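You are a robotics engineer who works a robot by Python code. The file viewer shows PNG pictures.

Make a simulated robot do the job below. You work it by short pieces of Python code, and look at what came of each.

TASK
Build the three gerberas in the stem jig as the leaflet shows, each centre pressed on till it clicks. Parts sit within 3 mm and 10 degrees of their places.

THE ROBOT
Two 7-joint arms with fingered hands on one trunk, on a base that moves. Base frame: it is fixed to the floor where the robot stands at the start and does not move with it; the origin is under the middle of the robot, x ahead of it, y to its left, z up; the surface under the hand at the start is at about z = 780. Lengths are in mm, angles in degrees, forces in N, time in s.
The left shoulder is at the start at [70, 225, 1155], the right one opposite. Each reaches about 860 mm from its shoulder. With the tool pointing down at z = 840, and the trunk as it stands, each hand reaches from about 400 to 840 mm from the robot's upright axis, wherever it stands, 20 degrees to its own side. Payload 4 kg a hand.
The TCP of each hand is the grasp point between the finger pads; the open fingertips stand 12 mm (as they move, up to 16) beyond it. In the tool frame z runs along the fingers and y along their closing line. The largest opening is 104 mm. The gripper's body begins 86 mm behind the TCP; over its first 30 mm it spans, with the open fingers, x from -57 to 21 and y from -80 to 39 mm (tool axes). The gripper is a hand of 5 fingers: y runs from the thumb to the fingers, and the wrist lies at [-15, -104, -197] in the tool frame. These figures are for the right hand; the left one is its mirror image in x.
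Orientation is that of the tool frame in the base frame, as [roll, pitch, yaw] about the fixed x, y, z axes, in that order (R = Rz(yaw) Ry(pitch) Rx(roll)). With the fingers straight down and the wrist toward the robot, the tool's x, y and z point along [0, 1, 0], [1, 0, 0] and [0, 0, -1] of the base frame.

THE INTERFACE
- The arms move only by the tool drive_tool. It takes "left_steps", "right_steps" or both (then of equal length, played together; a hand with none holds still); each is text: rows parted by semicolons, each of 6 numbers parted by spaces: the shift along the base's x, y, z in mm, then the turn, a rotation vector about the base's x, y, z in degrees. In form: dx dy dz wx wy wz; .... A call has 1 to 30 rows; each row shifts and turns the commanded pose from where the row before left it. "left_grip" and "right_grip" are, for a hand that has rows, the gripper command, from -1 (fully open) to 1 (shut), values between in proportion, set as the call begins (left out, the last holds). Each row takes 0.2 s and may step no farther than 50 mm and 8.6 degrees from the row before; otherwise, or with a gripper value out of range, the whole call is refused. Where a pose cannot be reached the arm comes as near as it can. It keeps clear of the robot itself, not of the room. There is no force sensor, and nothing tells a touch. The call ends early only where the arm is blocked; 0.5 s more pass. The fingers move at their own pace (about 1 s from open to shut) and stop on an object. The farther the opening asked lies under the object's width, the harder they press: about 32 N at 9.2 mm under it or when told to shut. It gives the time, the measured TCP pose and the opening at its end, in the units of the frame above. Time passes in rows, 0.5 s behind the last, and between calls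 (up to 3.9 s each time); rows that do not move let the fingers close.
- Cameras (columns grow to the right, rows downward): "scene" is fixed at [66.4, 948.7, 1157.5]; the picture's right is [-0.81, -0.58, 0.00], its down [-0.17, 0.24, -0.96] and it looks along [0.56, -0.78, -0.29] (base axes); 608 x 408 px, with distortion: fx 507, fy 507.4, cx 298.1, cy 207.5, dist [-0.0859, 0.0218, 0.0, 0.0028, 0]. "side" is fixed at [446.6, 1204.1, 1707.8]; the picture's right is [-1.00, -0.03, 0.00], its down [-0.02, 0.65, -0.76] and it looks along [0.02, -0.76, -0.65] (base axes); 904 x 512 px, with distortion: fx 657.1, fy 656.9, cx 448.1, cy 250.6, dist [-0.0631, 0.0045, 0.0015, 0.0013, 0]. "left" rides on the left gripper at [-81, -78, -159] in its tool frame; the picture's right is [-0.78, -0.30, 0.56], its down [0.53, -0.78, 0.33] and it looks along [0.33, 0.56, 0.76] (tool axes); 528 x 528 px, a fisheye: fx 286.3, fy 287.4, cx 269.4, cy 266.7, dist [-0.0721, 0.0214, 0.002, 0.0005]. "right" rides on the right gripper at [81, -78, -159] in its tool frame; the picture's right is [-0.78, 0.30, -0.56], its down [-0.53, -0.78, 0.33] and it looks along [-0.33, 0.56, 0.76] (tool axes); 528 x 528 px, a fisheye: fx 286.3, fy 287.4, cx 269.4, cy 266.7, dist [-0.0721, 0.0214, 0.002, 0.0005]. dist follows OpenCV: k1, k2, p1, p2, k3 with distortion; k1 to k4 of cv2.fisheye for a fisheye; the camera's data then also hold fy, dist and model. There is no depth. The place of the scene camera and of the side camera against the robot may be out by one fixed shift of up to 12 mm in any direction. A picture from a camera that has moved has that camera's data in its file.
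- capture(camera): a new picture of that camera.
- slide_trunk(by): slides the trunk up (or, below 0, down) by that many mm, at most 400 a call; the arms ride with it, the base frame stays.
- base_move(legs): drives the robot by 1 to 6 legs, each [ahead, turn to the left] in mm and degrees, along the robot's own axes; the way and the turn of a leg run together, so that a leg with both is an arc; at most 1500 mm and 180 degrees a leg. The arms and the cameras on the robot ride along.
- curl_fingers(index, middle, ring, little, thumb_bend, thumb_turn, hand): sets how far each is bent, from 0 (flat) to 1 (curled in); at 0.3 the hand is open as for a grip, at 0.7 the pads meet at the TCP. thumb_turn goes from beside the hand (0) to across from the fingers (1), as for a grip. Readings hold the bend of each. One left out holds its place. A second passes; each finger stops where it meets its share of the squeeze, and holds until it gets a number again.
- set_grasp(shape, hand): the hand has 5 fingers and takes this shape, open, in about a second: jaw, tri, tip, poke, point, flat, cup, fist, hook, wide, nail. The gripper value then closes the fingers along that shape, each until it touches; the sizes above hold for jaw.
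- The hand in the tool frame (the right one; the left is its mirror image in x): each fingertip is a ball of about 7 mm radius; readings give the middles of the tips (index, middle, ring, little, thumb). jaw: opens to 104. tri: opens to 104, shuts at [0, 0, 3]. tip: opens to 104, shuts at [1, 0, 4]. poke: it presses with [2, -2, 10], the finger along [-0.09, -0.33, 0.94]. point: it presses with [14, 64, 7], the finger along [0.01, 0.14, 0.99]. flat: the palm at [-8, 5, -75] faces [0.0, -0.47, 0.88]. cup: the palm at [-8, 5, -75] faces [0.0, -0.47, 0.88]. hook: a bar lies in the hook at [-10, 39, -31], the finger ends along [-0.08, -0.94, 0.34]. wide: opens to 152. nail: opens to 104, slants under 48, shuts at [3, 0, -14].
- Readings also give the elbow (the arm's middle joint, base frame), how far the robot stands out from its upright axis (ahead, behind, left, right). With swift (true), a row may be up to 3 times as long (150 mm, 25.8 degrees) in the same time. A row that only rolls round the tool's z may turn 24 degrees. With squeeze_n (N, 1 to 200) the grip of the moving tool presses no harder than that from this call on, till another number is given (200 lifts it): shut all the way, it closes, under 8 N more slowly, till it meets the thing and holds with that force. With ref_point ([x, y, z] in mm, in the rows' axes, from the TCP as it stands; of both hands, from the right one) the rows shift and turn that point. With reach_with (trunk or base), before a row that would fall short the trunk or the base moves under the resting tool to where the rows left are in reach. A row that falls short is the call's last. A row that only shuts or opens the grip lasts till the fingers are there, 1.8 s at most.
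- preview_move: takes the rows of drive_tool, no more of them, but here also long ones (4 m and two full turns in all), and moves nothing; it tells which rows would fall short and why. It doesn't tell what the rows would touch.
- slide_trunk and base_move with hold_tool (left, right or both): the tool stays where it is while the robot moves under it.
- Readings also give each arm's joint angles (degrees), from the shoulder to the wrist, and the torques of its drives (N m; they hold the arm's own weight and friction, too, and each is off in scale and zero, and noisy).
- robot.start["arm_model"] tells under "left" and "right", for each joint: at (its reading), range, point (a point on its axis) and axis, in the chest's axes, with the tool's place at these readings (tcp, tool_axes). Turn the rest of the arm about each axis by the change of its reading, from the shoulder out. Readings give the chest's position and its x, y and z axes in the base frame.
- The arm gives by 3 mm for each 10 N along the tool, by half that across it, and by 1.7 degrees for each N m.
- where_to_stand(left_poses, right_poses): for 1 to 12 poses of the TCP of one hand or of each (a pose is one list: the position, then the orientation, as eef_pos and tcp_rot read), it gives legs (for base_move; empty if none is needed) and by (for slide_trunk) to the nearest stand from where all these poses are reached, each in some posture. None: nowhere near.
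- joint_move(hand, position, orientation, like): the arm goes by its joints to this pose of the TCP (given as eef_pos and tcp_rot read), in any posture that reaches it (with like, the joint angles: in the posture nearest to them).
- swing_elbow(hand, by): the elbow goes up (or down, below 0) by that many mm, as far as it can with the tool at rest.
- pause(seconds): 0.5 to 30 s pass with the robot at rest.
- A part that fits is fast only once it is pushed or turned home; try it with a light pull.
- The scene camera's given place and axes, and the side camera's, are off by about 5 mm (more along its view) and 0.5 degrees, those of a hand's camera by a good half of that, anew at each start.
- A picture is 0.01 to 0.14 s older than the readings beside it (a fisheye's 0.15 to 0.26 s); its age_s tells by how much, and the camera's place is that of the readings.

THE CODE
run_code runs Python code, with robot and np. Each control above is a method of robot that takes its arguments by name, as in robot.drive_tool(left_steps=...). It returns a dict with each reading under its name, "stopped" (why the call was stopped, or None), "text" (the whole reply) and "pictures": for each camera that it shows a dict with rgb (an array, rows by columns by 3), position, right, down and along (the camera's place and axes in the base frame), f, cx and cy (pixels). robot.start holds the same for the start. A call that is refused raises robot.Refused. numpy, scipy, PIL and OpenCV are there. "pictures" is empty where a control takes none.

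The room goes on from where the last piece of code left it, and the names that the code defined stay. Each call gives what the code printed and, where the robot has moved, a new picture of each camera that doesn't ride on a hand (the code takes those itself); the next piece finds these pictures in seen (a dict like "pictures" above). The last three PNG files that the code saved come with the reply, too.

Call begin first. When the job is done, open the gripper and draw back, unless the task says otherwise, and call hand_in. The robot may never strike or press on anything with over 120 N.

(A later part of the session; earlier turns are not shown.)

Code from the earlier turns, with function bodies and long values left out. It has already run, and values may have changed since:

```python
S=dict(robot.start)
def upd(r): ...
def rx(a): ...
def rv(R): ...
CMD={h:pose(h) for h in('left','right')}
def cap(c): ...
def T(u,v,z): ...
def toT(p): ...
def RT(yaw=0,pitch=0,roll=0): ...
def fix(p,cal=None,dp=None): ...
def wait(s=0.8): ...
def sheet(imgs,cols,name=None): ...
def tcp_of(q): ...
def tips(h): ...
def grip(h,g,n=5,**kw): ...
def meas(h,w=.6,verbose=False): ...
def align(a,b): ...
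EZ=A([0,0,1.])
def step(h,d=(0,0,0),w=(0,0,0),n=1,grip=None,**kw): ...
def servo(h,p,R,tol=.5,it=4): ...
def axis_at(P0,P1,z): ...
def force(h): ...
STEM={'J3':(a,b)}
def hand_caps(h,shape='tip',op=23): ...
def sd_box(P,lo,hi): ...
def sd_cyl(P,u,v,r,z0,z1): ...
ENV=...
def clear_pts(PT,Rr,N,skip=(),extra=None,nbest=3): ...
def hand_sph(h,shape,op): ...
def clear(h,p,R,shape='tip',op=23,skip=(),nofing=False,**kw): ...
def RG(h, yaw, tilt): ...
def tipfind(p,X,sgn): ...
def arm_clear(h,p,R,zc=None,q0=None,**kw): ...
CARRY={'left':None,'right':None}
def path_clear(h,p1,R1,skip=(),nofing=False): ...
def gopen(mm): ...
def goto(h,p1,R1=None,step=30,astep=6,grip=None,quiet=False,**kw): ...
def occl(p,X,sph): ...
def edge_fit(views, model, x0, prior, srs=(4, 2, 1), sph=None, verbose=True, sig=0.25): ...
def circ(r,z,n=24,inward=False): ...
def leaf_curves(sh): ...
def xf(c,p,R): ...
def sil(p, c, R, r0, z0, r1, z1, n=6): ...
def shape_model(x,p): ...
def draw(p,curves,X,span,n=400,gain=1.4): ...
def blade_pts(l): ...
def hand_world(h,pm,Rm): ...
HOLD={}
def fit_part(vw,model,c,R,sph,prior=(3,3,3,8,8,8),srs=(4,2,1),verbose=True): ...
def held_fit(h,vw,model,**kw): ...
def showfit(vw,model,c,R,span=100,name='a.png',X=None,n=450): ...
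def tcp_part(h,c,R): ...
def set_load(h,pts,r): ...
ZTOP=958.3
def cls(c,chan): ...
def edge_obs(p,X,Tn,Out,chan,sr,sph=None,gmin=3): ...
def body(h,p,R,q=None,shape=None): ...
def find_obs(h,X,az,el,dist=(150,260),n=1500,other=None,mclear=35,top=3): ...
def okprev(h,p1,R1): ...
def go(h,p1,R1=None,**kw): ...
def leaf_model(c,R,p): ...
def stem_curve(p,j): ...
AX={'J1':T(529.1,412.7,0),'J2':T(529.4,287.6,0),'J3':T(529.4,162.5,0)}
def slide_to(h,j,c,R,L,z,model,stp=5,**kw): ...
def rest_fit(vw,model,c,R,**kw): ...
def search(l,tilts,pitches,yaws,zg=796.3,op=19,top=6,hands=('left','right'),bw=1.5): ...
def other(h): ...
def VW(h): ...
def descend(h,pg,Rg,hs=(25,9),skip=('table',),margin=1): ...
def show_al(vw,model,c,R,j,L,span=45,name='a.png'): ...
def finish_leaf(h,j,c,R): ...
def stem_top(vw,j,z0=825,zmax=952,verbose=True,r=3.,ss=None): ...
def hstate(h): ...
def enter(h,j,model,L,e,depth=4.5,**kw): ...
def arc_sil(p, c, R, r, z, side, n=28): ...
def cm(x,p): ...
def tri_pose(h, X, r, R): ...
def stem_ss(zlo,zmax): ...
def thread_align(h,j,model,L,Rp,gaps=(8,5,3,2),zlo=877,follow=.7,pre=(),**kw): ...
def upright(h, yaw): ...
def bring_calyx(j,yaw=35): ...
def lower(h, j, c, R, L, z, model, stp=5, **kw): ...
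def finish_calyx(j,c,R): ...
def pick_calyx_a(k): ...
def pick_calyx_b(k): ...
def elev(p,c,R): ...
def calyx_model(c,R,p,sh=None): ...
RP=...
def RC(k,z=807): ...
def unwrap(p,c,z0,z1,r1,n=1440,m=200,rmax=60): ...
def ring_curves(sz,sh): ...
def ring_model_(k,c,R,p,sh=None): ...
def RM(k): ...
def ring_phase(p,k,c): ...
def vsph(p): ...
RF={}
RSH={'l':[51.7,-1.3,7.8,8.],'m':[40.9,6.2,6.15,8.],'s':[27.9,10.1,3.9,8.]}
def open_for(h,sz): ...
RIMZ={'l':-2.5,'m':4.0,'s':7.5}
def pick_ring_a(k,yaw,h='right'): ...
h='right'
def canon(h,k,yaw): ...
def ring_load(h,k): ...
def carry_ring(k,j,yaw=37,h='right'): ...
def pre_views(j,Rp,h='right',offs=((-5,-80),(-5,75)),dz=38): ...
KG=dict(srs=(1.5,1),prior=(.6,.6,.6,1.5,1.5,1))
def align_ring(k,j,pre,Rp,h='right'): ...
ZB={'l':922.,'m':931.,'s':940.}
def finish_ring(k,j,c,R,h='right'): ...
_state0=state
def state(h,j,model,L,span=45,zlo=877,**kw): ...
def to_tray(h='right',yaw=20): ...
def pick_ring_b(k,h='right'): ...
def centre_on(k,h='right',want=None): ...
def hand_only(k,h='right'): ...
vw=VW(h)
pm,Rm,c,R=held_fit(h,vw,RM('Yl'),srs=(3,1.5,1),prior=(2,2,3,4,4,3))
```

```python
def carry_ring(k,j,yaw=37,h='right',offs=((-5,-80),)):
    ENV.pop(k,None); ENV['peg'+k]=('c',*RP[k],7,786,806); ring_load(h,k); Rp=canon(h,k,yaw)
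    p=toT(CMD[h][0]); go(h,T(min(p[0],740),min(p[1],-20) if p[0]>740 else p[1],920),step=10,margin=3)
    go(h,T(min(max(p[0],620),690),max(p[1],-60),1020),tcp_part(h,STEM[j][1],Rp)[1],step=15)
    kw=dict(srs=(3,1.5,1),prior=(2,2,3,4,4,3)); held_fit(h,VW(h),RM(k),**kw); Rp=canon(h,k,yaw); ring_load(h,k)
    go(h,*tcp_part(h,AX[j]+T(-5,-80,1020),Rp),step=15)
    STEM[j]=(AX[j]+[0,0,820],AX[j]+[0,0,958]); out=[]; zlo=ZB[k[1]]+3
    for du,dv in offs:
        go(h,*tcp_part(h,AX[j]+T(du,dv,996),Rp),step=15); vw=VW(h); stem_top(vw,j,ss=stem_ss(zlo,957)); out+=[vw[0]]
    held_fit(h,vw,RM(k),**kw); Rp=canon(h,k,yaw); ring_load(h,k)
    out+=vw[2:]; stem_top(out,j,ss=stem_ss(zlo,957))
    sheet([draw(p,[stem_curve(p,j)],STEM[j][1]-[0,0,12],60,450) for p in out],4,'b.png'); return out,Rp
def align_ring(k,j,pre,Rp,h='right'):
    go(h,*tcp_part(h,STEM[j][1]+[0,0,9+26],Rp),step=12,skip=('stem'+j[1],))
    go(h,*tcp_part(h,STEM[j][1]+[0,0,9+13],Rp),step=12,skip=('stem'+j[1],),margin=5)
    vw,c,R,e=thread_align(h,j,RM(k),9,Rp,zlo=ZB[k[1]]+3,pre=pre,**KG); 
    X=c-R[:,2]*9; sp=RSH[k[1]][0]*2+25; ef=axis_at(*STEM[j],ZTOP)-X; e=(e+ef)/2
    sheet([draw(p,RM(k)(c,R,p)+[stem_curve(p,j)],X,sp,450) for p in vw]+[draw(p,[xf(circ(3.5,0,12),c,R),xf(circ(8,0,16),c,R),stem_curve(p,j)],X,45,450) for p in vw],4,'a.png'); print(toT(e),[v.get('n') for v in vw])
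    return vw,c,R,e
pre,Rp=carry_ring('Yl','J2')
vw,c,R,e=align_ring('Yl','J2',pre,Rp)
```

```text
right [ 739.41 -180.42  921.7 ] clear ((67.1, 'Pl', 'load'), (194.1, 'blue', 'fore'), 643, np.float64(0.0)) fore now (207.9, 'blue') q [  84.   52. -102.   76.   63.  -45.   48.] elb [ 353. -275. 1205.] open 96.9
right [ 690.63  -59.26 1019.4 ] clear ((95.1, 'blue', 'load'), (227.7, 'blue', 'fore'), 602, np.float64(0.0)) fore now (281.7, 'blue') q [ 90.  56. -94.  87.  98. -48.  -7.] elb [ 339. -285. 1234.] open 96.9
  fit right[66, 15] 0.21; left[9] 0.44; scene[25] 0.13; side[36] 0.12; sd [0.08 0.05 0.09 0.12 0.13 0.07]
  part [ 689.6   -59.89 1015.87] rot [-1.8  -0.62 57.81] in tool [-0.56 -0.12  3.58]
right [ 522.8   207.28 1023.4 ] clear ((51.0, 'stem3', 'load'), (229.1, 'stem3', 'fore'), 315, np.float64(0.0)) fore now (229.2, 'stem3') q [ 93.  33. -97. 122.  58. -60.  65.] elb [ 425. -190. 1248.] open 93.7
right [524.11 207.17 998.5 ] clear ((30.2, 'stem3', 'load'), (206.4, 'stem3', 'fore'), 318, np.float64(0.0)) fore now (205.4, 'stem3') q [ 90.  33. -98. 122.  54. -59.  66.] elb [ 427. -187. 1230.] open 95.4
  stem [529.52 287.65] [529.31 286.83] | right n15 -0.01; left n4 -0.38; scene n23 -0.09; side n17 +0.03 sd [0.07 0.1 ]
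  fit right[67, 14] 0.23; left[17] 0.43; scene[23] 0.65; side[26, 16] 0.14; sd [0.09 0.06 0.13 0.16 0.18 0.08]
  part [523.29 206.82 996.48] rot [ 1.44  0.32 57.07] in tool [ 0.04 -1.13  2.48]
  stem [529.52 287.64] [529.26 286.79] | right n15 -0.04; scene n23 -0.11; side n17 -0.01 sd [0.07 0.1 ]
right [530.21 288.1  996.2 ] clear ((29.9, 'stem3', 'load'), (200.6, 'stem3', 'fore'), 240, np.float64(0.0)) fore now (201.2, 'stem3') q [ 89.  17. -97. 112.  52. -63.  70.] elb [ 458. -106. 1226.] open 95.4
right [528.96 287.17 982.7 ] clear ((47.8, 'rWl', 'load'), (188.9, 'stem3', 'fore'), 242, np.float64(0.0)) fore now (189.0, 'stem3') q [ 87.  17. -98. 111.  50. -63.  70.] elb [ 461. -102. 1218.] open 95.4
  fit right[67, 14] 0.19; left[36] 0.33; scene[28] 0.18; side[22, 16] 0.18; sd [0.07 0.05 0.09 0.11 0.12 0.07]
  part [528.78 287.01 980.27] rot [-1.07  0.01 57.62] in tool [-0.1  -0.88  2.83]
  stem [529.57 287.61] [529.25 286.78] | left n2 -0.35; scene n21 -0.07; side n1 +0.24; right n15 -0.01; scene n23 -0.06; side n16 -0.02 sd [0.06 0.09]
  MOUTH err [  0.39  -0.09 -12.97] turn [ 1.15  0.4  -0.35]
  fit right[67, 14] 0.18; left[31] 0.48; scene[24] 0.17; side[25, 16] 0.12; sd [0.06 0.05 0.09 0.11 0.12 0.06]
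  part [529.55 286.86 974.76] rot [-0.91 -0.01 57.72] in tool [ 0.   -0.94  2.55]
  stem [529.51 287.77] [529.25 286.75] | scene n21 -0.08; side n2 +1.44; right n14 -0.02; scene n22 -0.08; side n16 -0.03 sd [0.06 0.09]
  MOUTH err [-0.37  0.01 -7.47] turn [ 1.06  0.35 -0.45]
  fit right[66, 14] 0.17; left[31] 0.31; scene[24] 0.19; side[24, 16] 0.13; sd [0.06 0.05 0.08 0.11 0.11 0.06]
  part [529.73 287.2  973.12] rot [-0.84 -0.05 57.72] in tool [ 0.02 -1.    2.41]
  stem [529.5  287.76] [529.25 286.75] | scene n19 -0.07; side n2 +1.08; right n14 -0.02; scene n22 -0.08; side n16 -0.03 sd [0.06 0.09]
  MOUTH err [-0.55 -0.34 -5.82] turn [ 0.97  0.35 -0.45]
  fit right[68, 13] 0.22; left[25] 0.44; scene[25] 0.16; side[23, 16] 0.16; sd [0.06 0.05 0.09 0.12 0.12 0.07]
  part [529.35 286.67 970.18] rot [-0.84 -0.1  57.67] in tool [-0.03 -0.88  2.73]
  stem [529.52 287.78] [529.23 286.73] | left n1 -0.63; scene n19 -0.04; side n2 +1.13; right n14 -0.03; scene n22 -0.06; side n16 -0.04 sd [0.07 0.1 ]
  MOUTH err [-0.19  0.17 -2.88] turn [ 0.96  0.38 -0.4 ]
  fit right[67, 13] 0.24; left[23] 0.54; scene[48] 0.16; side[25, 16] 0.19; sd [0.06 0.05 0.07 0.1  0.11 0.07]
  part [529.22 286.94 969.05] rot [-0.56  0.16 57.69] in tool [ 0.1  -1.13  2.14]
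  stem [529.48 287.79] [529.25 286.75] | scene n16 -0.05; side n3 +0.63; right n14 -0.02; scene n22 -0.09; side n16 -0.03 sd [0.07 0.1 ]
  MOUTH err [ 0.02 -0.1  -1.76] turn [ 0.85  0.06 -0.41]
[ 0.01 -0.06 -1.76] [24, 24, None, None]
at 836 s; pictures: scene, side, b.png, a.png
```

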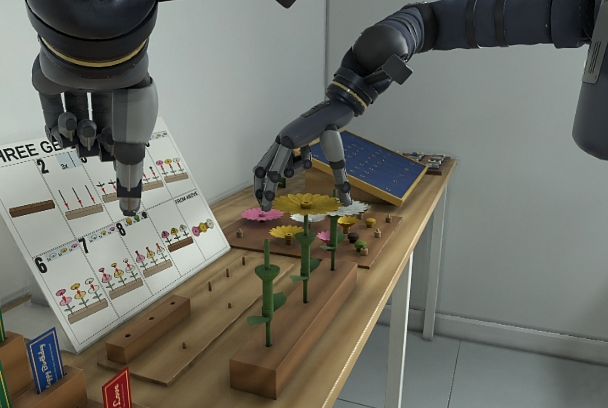

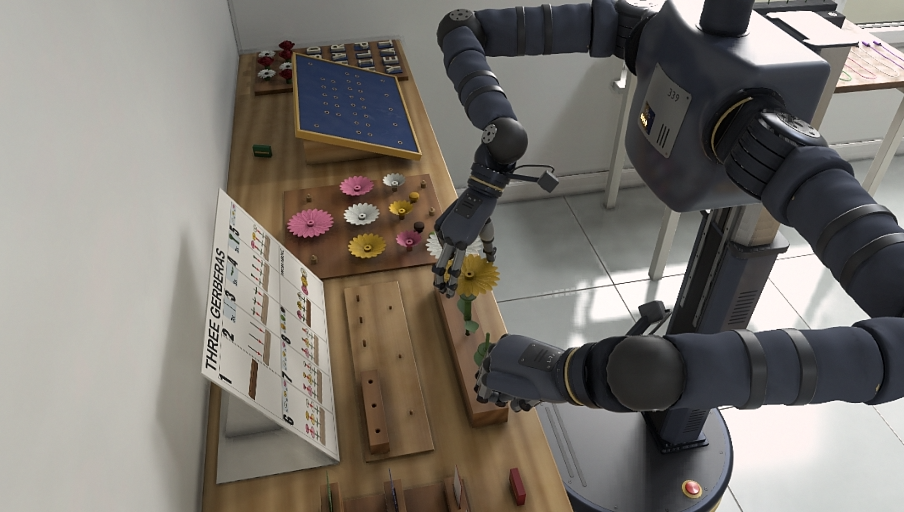

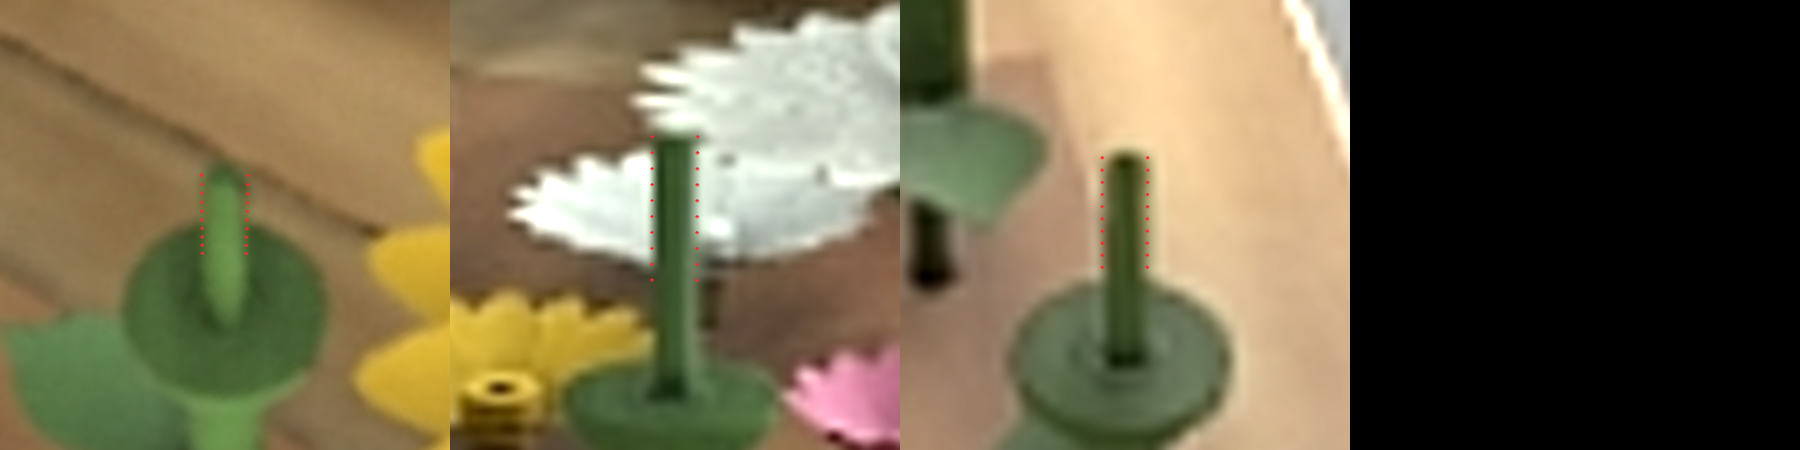

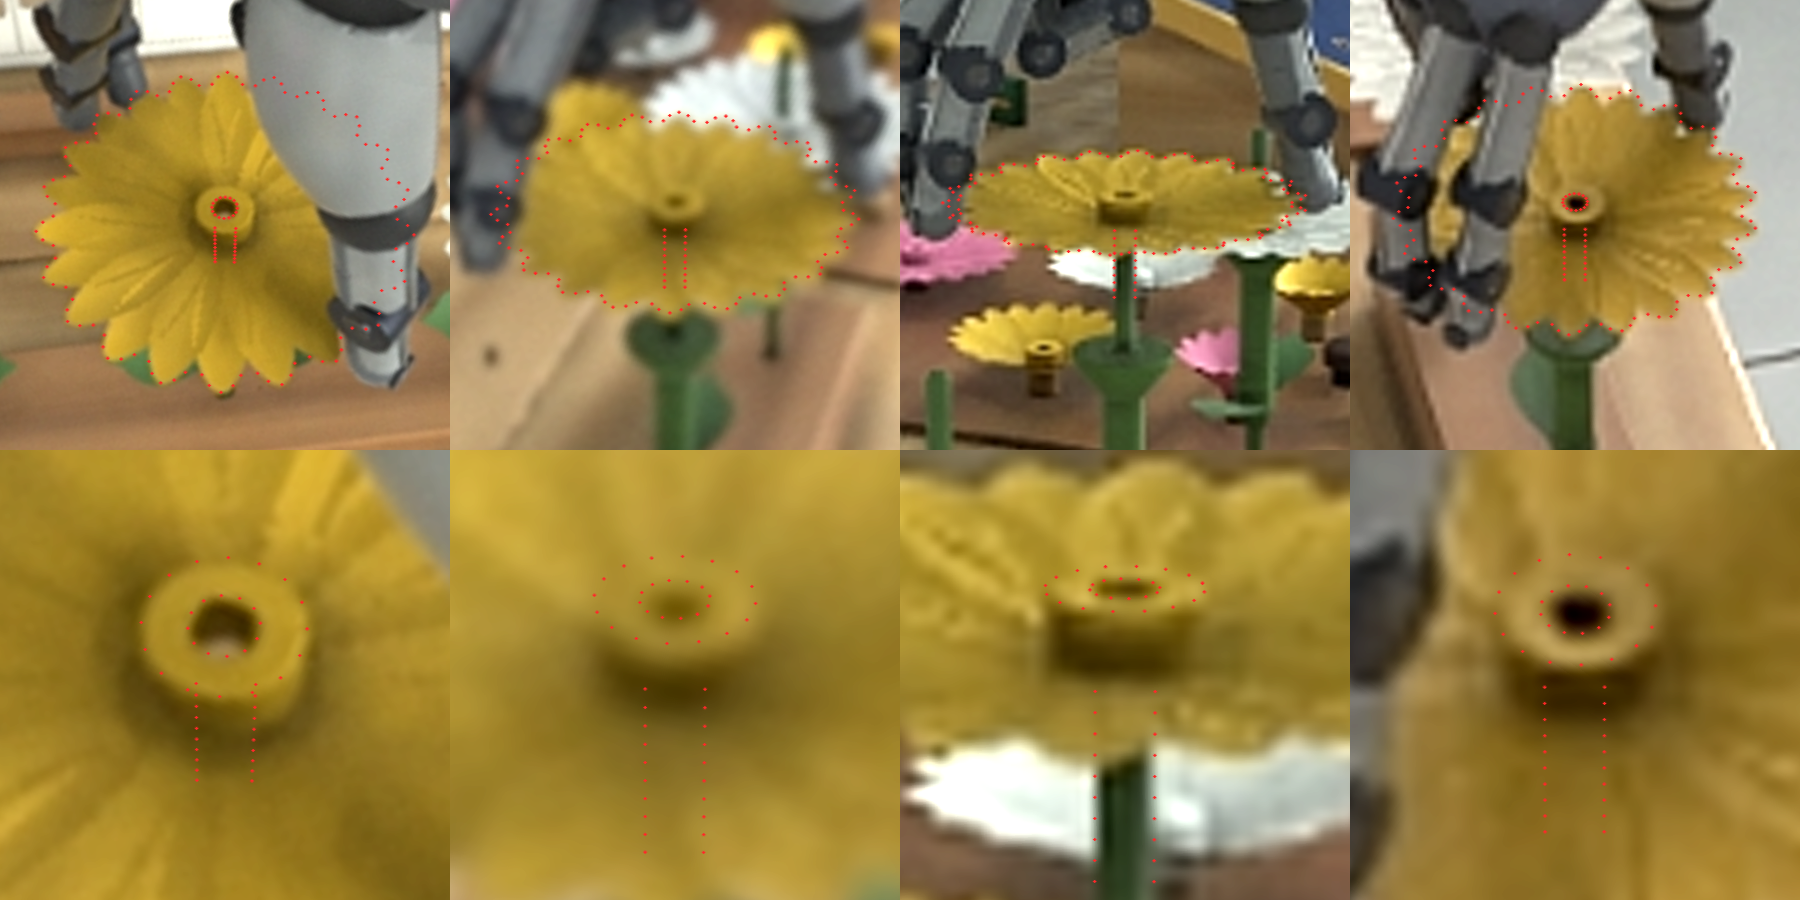

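```python
def put_ring(k,j,e):
    vw,c,R=enter('right',j,RM(k),9,e,depth=4,zlo=926,srs=(2.5,1.2),prior=(1,1,2,3,3,1))
    finish_ring(k,j,c,R)
put_ring('Yl','J2',e)
```

```text
fit right[68, 16] 0.18; left[33] 0.45; scene[47] 0.45; side[16, 16] 0.12; sd [0.07 0.05 0.09 0.13 0.12 0.07]
  part [529.5  286.56 963.24] rot [-0.58 -0.33 57.77] in tool [ 0.02 -0.98  2.46]
  mouth [529.58 286.51 954.24] force [ 0.43  1.01 -0.89]
slip 0.36
clear ((28.3, 'stem2', np.str_('rng1')), (161.0, 'stem3', 'fore'), 249, np.float64(0.0))
  fit right[67, 13] 0.20; left[36, 14] 0.18; scene[37] 0.32; side[20, 14] 0.16; sd [0.06 0.05 0.08 0.12 0.12 0.07]
  part [529.26 287.14 948.58] rot [-0.3   0.21 57.77] in tool [-0.12 -0.88  2.73]
  stem [529.56 287.62] [529.45 286.96] | right n4 +0.01; scene n14 -0.07; side n3 +0.25 sd [0.17 0.1 ]
  mouth [529.25 287.09 939.58] force [ 0.07 -0.47  0.31]
clear ((19.8, 'stem2', np.str_('rng1')), (148.9, 'stem3', 'fore'), 252, np.float64(0.0))
  fit right[68, 14] 0.20; left[38, 16] 0.21; scene[42] 0.30; side[14, 14] 0.18; sd [0.06 0.05 0.09 0.12 0.12 0.07]
  part [528.3  287.26 936.16] rot [-0.14  0.47 57.77] in tool [-0.05 -0.94  2.71]
  stem [529.44 287.6 ] [528.32 286.82] | right n10 +0.07; scene n18 -0.12; side n6 +0.50 sd [0.14 0.07]
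  mouth [528.25 287.21 927.16] force [ 0.47  0.68 -0.13]
clear ((18.0, 'stem2', np.str_('rng1')), (144.2, 'stem3', 'fore'), 253, np.float64(0.0))
  fit right[65, 16] 0.19; left[30, 15] 0.24; scene[38] 0.25; side[22, 14] 0.14; sd [0.06 0.05 0.08 0.11 0.11 0.07]
  part [529.77 288.2  931.73] rot [-0.05  0.62 57.69] in tool [-0.09 -0.95  2.64]
  stem [529.59 287.7 ] [529.91 287.84] | right n12 +0.04; left n1 +0.00; scene n22 -0.06; side n5 +0.18 sd [0.1  0.06]
  mouth [529.69 288.14 922.73] force [-0.08 -0.75  0.19]
right open 96.4 bend [0.31, 0.3, 0.95, 0.96, 0.35, 0.97] tips [[8.9, 57.8, 3.6], [-9.3, 58.3, 3.7], [-24.8, -7.1, -55.4], [-36.1, -9.4, -62.7], [0.2, -59.4, 1.3]]
open [[7.9, 60.8, 1.2], [-10.5, 65.4, 3.1], [-24.8, -7.1, -55.4], [-36.1, -9.4, -62.7], [-0.4, -58.4, 2.6]]
right [ 531.24  289.81 1017.1 ] clear ((33.4, 'stem2', 'rng1'), (187.4, 'stem3', 'fore'), 233, np.float64(0.0)) fore now (219.9, 'stem3') q [ 90.  17. -95. 111.  56. -64.  68.] elb [ 459. -106. 1239.] open 103.1
  fit right[97, 15] 0.13; left[39, 16] 0.16; scene[49] 0.24; side[24, 15] 0.15; sd [0.05 0.04 0.08 0.11 0.1  0.06]
  rest [530.31 286.63 930.97] rot [ 0.54  0.06 58.5 ]
  stem [529.47 287.66] [529.74 286.52] | right n10 +0.08; scene n22 -0.11; side n15 +0.16 sd [0.09 0.09]
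at 854 s; pictures: scene, side, a.png, b.png
```

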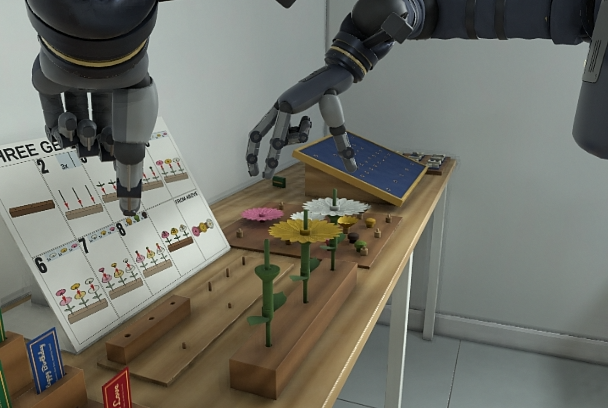

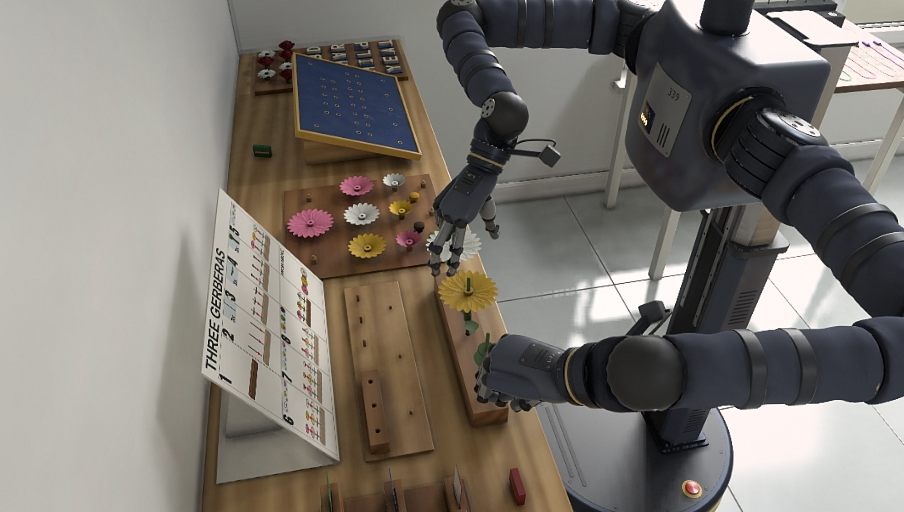

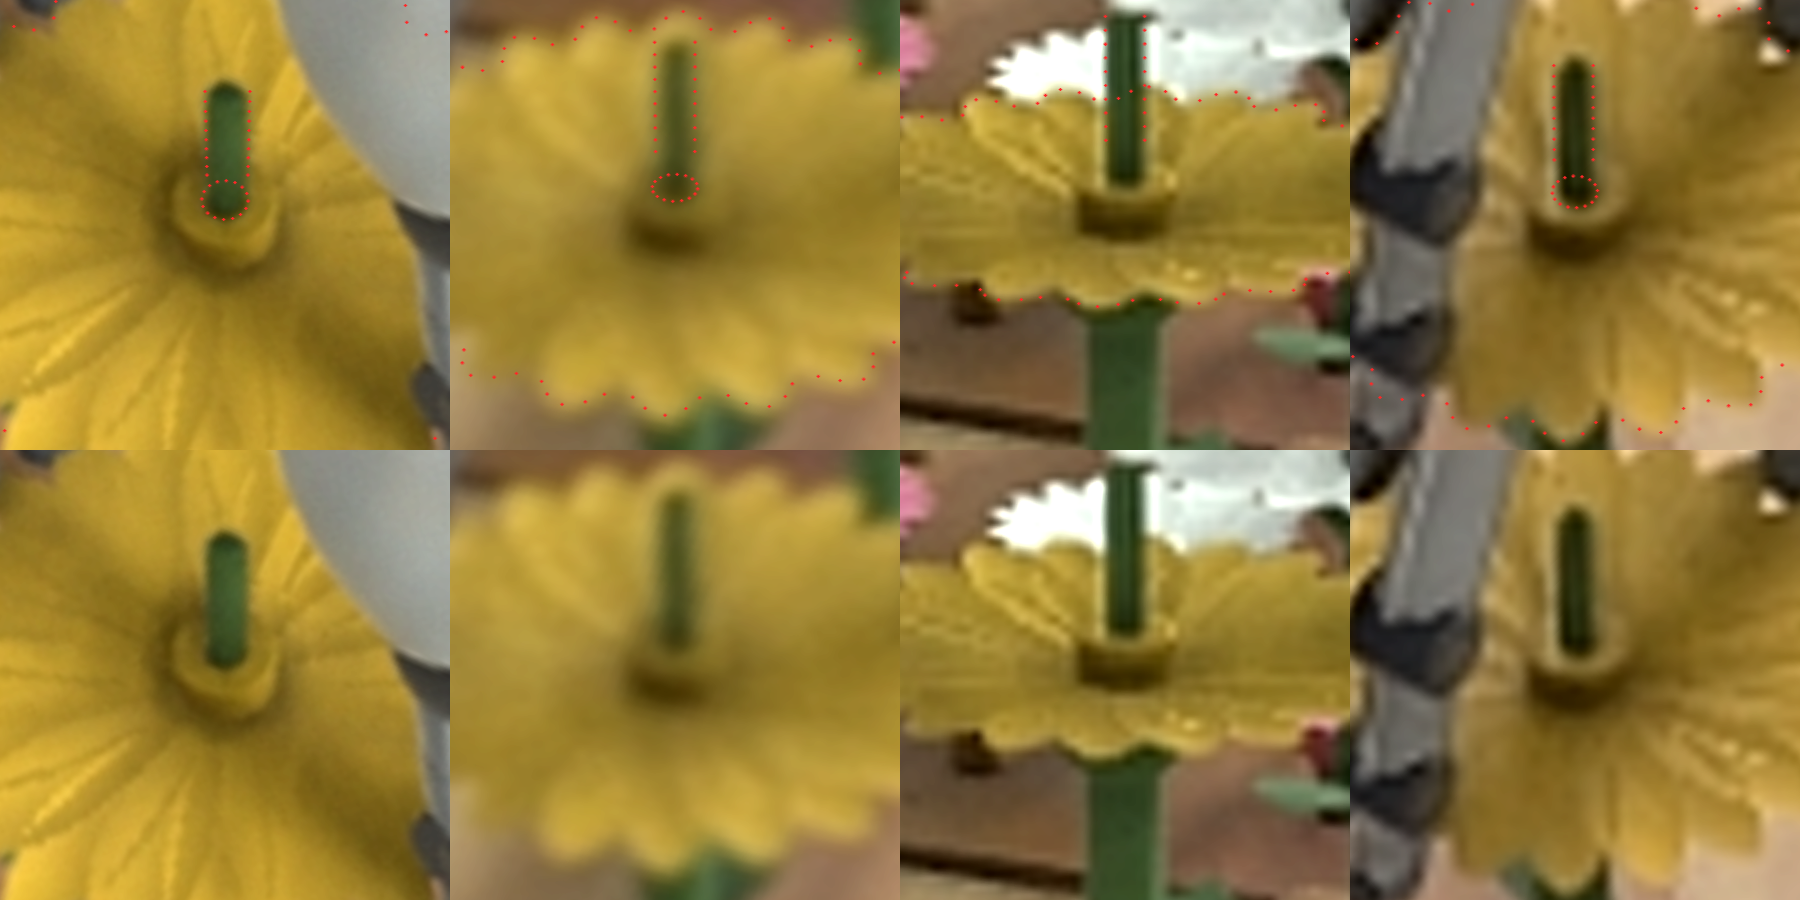

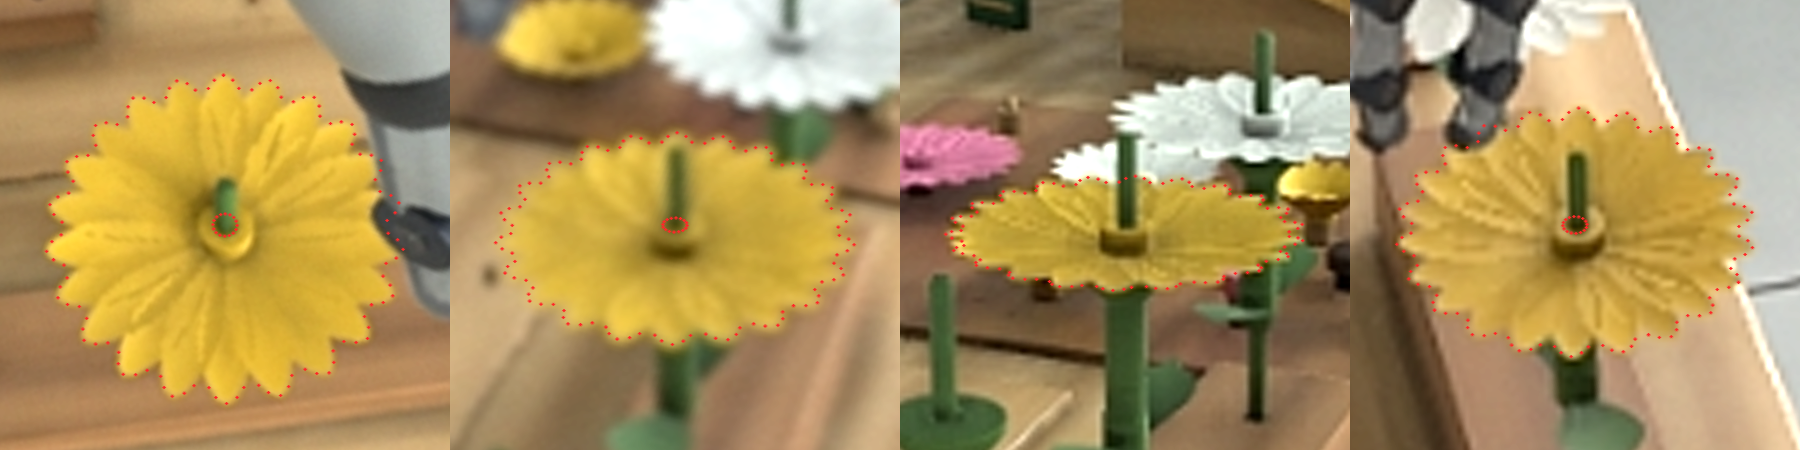

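```python
def open_for(h,sz):
    if sz=='l':
        upd(robot.curl_fingers(index=.22,middle=.25,thumb_bend=.23,hand=h)); t=tips(h)
        if t[4][1]>-62.5 or t[0][1]<62:
            upd(robot.curl_fingers(index=.19 if t[0][1]<62 else .22,thumb_bend=.15 if t[4][1]>-62.5 else .23,hand=h))
        print('open',tips(h).tolist())
    else: grip(h,gopen({'m':94,'s':69}[sz]),n=6)
to_tray(yaw=20)
v0=pick_ring_a('Pl',24.5); centre_on('Pl')
```

```text
right [ 531.59  288.7  1038.9 ] clear ((77.1, 'stem2', 'thb2'), (242.1, 'stem3', 'fore'), 230, np.float64(0.0)) fore now (241.2, 'stem3') q [ 94.  17. -94. 112.  60. -65.  68.] elb [ 457. -107. 1256.] open 104.8
right [ 678.73  -60.39 1031.1 ] clear ((67.7, 'stem3', 'thb2'), (236.1, 'stem3', 'fore'), 264, np.float64(0.0)) fore now (302.9, 'blue') q [ 94.  57. -97.  97.  77. -52.  25.] elb [ 334. -291. 1247.] open 98.0
right open 98.0 bend [0.31, 0.3, 0.95, 0.96, 0.34, 0.97] tips [[8.7, 56.3, 3.9], [-8.6, 59.5, 4.2], [-24.8, -7.1, -55.4], [-36.1, -9.4, -62.7], [1.8, -60.2, 2.5]]
right [ 794.66 -117.04  918.9 ] clear ((77.9, 'wall', 'mid1'), (196.6, 'wall', 'fore'), 581, np.float64(0.0)) fore now (195.8, 'wall') q [ 78.  38. -89.  49.  99. -44. -19.] elb [ 404. -213. 1177.] open 98.0
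open [[7.3, 67.1, -0.5], [-10.9, 67.5, 3.4], [-24.8, -7.1, -55.4], [-36.1, -9.4, -62.7], [0.4, -66.2, -1.5]]
right [ 794.07 -115.66  856.9 ] clear ((38.9, 'Wm', 'thb2'), (161.6, 'blue', 'fore'), 639, np.float64(0.0)) fore now (161.1, 'blue') q [ 72.  34. -89.  43. 102. -38. -25.] elb [ 409. -195. 1145.] open 116.8
right [ 794.64 -117.14  828.2 ] clear ((16.1, 'Wm', 'thb2'), (141.7, 'blue', 'fore'), 646, np.float64(0.0)) fore now (139.9, 'blue') q [ 68.  30. -85.  35. 104. -38. -33.] elb [ 410. -179. 1129.] open 116.8
  servo [ 0.23 -0.33  0.47] [-0.14  0.02 -0.25] 6
at grasp, off [0.29 0.1  0.81] force [0.6  0.04 0.01]
ring in tool [ 0.11 -0.53  2.26] [[7.3, 67.1, -0.5], [-10.9, 67.5, 3.4], [-24.8, -7.1, -55.4], [-36.1, -9.4, -62.7], [0.2, -65.0, -0.8]]
  centre err [-0.7  -0.18 -0.47]
at 868 s; pictures: scene, side, a.png
```

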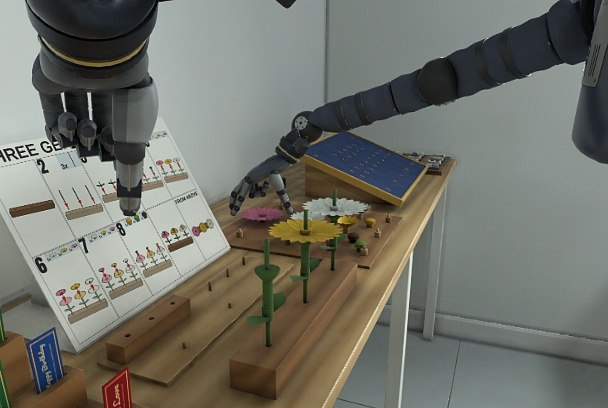

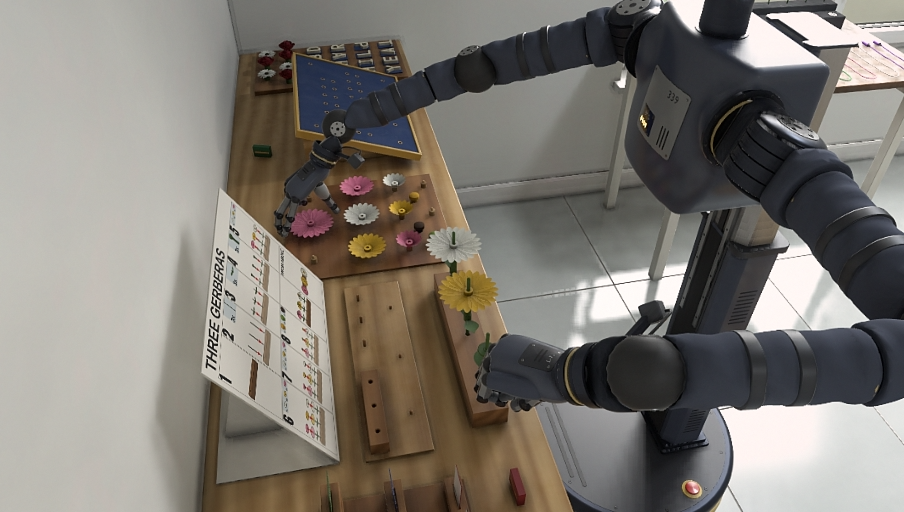

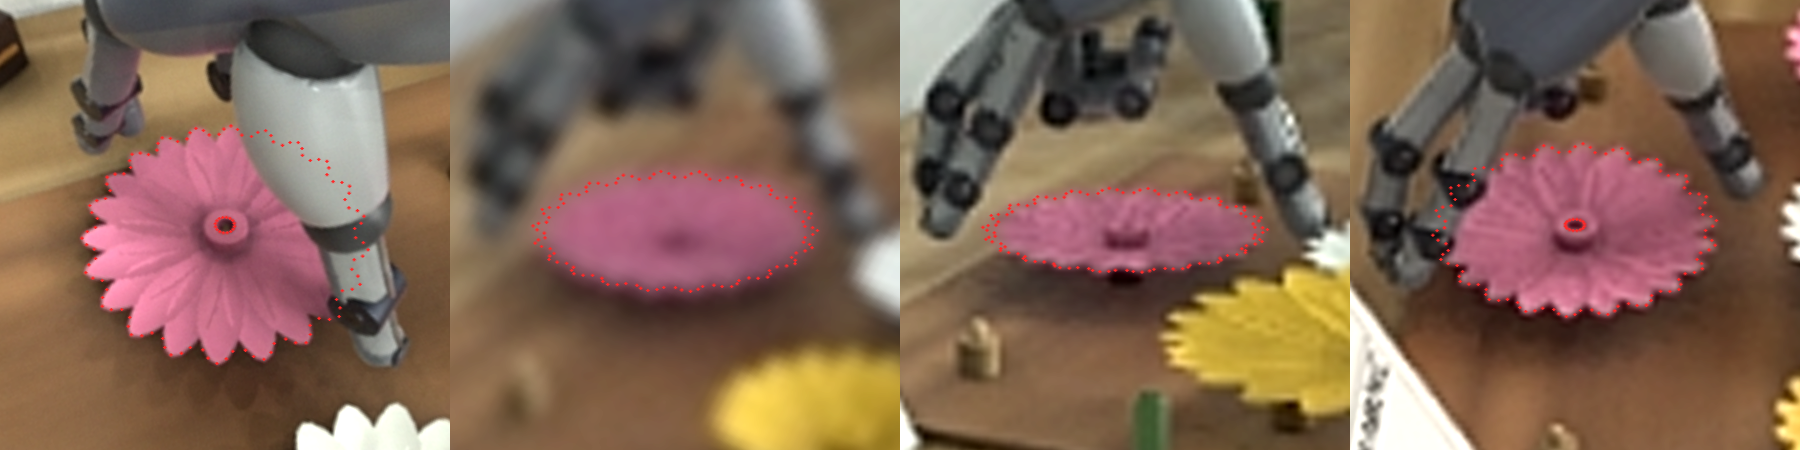

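```python
RIMZ['l']=-3.3
centre_on('Pl'); pick_ring_b('Pl')
pre,Rp=carry_ring('Pl','J1')
vw,c,R,e=align_ring('Pl','J1',pre,Rp)
```

```text
centre err [-0.69 -0.24 -1.19]
  centre err [-0.71 -0.15  0.23]
right open 98.9 bend [0.31, 0.3, 0.95, 0.96, 0.17, 0.97] tips [[9.5, 57.2, 2.2], [-8.9, 58.7, 4.2], [-24.8, -7.1, -55.4], [-36.1, -9.4, -62.7], [0.2, -59.9, 1.4]]
right open 96.4 bend [0.33, 0.33, 1.0, 1.0, 0.32, 0.98] tips [[8.9, 55.0, 3.8], [-8.8, 55.3, 4.5], [-25.8, -6.8, -62.0], [-35.8, -8.2, -68.1], [0.4, -55.5, 3.0]]
  fit right[65, 16] 0.20; left[56] 0.30; scene[80] 0.19; side[72, 12] 0.09; sd [0.07 0.05 0.08 0.11 0.11 0.06]
  part [ 794.4  -116.13  807.52] rot [-1.88 -5.33 -8.33] in tool [ 0.84 -0.95  0.91]
  fit right[65, 16] 0.18; left[59] 0.30; scene[74] 0.17; side[64, 14] 0.07; sd [0.06 0.04 0.08 0.11 0.12 0.06]
  part [ 793.55 -117.28  808.04] rot [  0.11 -10.68  -7.62] in tool [ 0.31 -3.22  4.65]
Traceback (most recent call last):
  File "code113", line 2, in <module>
    centre_on('Pl'); pick_ring_b('Pl')
                     ~~~~~~~~~~~^^^^^^
  File "code107", line 19, in pick_ring_b
    if abs(HOLD[h][0][2]-z0)>1.5 or np.linalg.norm(rv(align(R[:,2],EZ)))>7: raise RuntimeError('slipped')
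                                                                            ^^^^^^^^^^^^^^^^^^^^^^^^^^^^^
RuntimeError: slipped
at 874 s; pictures: scene, side, a.png
```

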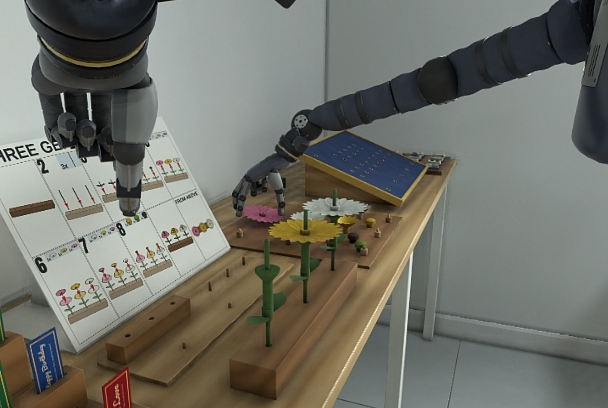

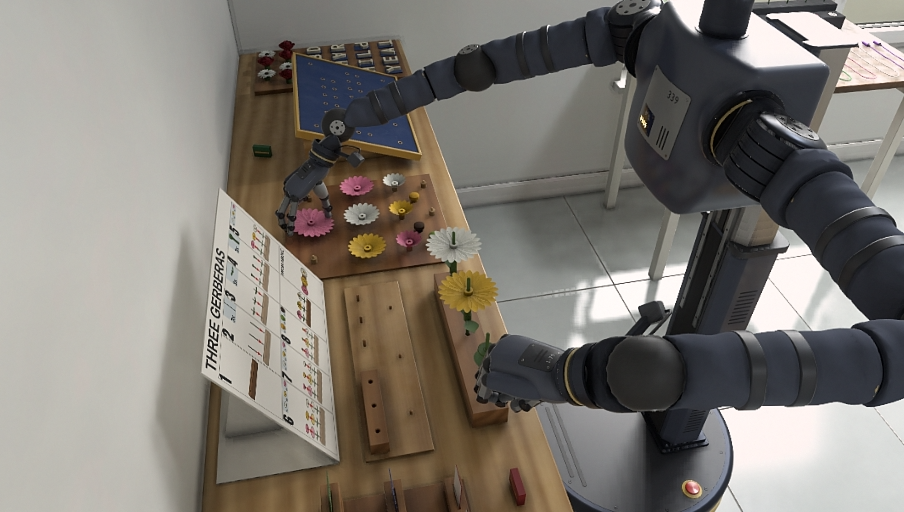

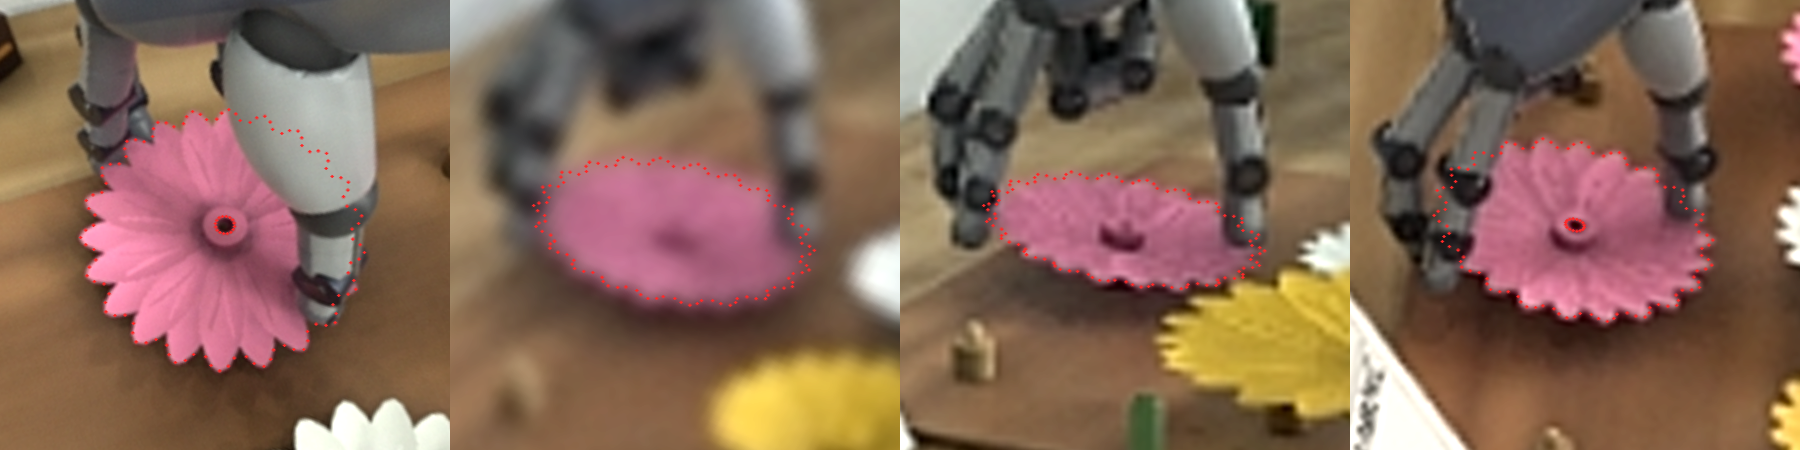

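```python
print(tips(h).tolist())
grip(h,-1,n=6); step(h,(0,0,15),n=4)
vw=VW(h); c,R=rest_fit(vw,RM('Pl'),*RF['Pl'],srs=(4,2,1),prior=(2,2,2,6,6,6)); showfit(vw,RM('Pl'),c,R,163,name='a.png')
```

```text
[[9.1, 52.7, 5.5], [-8.6, 52.0, 4.2], [-24.5, -5.1, -64.1], [-36.6, -5.8, -68.6], [0.9, -45.6, 5.2]]
right open 103.8 bend [0.3, 0.3, 0.95, 0.96, 0.3, 0.97] tips [[9.2, 59.4, 3.2], [-7.4, 59.3, 3.1], [-24.7, -6.9, -54.5], [-35.3, -7.9, -62.0], [-0.1, -59.7, 1.2]]
  fit right[76, 16] 0.16; left[75] 0.29; scene[83] 0.20; side[90, 11] 0.08; sd [0.06 0.04 0.07 0.1  0.09 0.06]
  rest [ 795.07 -117.12  806.95] rot [ 0.17 -0.06 -5.54]
at 878 s; pictures: scene, side, a.png
```

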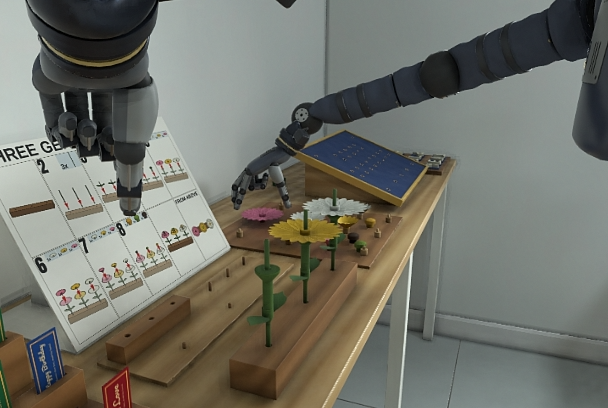

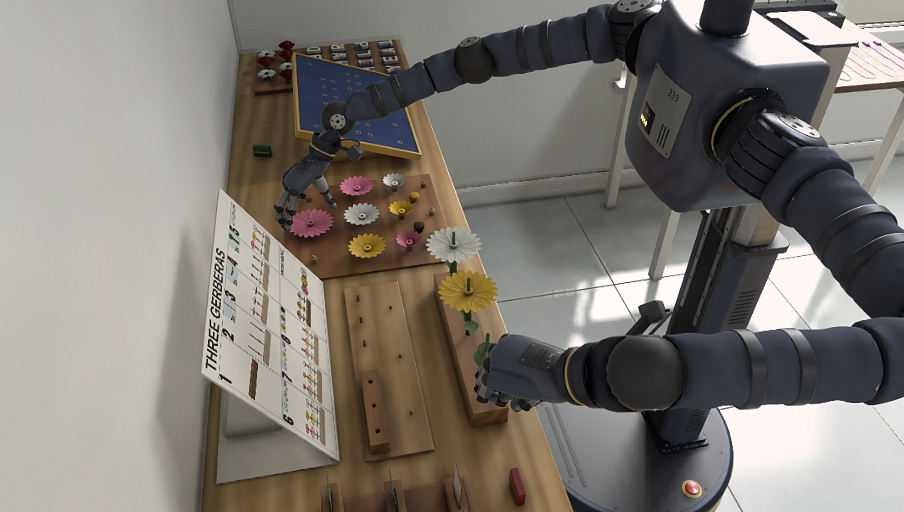

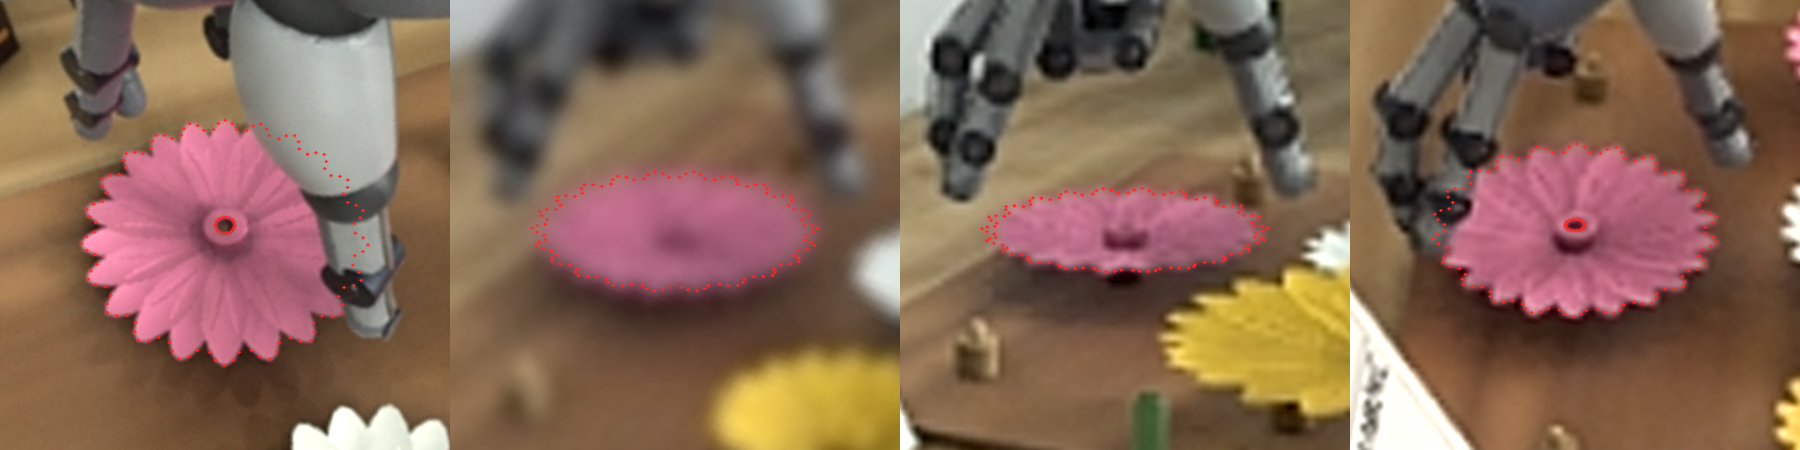

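```python
RF['Pl']=(RF['Pl'][0],align(R[:,2],EZ)@R); RIMZ['l']=-2.9
k='Pl'; Rg=RT(26,-1.5); pg=tri_pose(h,RF[k][0]+[0,0,RIMZ['l']],51.7,Rg)
go(h,pg+[0,0,13],Rg,skip=('table',k),margin=1); servo(h,pg+[0,0,13],Rg,tol=.6,it=3)
q,pm,Rm=meas(h); step(h,(pg-pm)*[.5,.5,1],n=4); centre_on(k); print(HOLD[h][0],tips(h).tolist())
kw=dict(srs=(3,1.5,1),prior=(2,2,3,4,4,3))
vw=VW(h); pm,Rm,c,R=held_fit(h,vw,RM(k),**kw)
grip(h,gopen(80),n=8,squeeze_n=2)
vw=VW(h); pm,Rm,c,R=held_fit(h,vw,RM(k),**kw); showfit(vw,RM(k),c,R,163,name='a.png')
```

```text
right [ 797.23 -117.04  819.7 ] clear ((17.3, 'Wm', 'thb2'), (131.9, 'blue', 'fore'), 651, np.float64(0.0)) fore now (131.4, 'blue') q [ 67.  29. -83.  32. 108. -37. -39.] elb [ 413. -171. 1120.] open 103.8
  servo [-1.39 -0.   -0.26] [ 0.04 -0.06 -0.12] 6
  servo [ 0.81 -0.26  0.02] [ 0.07 -0.08 -0.12] 6
  servo [-0.69  0.08  0.28] [ 0.07 -0.03 -0.1 ] 6
  centre err [-0.53 -0.9   0.76]
  centre err [-0.53 -0.7   0.11]
  centre err [-0.37  0.58  0.53]
[ 0.69 -0.11  0.37] [[9.2, 59.4, 3.2], [-7.4, 59.3, 3.1], [-24.7, -6.9, -54.5], [-35.3, -7.9, -62.0], [-0.1, -59.7, 1.2]]
  fit right[68, 16] 0.21; left[59] 0.24; scene[80] 0.22; side[79, 11] 0.11; sd [0.07 0.04 0.08 0.1  0.1  0.06]
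  part [ 794.44 -117.27  806.97] rot [  0.33  -0.48 -11.44] in tool [0.44 0.26 1.15]
right open 93.9 bend [0.33, 0.32, 0.97, 0.98, 0.35, 0.97] tips [[9.0, 56.2, 4.4], [-7.6, 57.0, 4.2], [-25.3, -6.3, -58.9], [-37.4, -7.9, -64.8], [0.0, -56.2, 3.4]]
  fit right[68, 16] 0.22; left[60] 0.29; scene[77] 0.18; side[71, 12] 0.08; sd [0.07 0.04 0.08 0.11 0.1  0.06]
  part [ 794.27 -117.18  807.13] rot [ -0.58  -1.87 -12.69] in tool [ 0.48 -0.32  1.1 ]
at 890 s; pictures: scene, side, a.png
```

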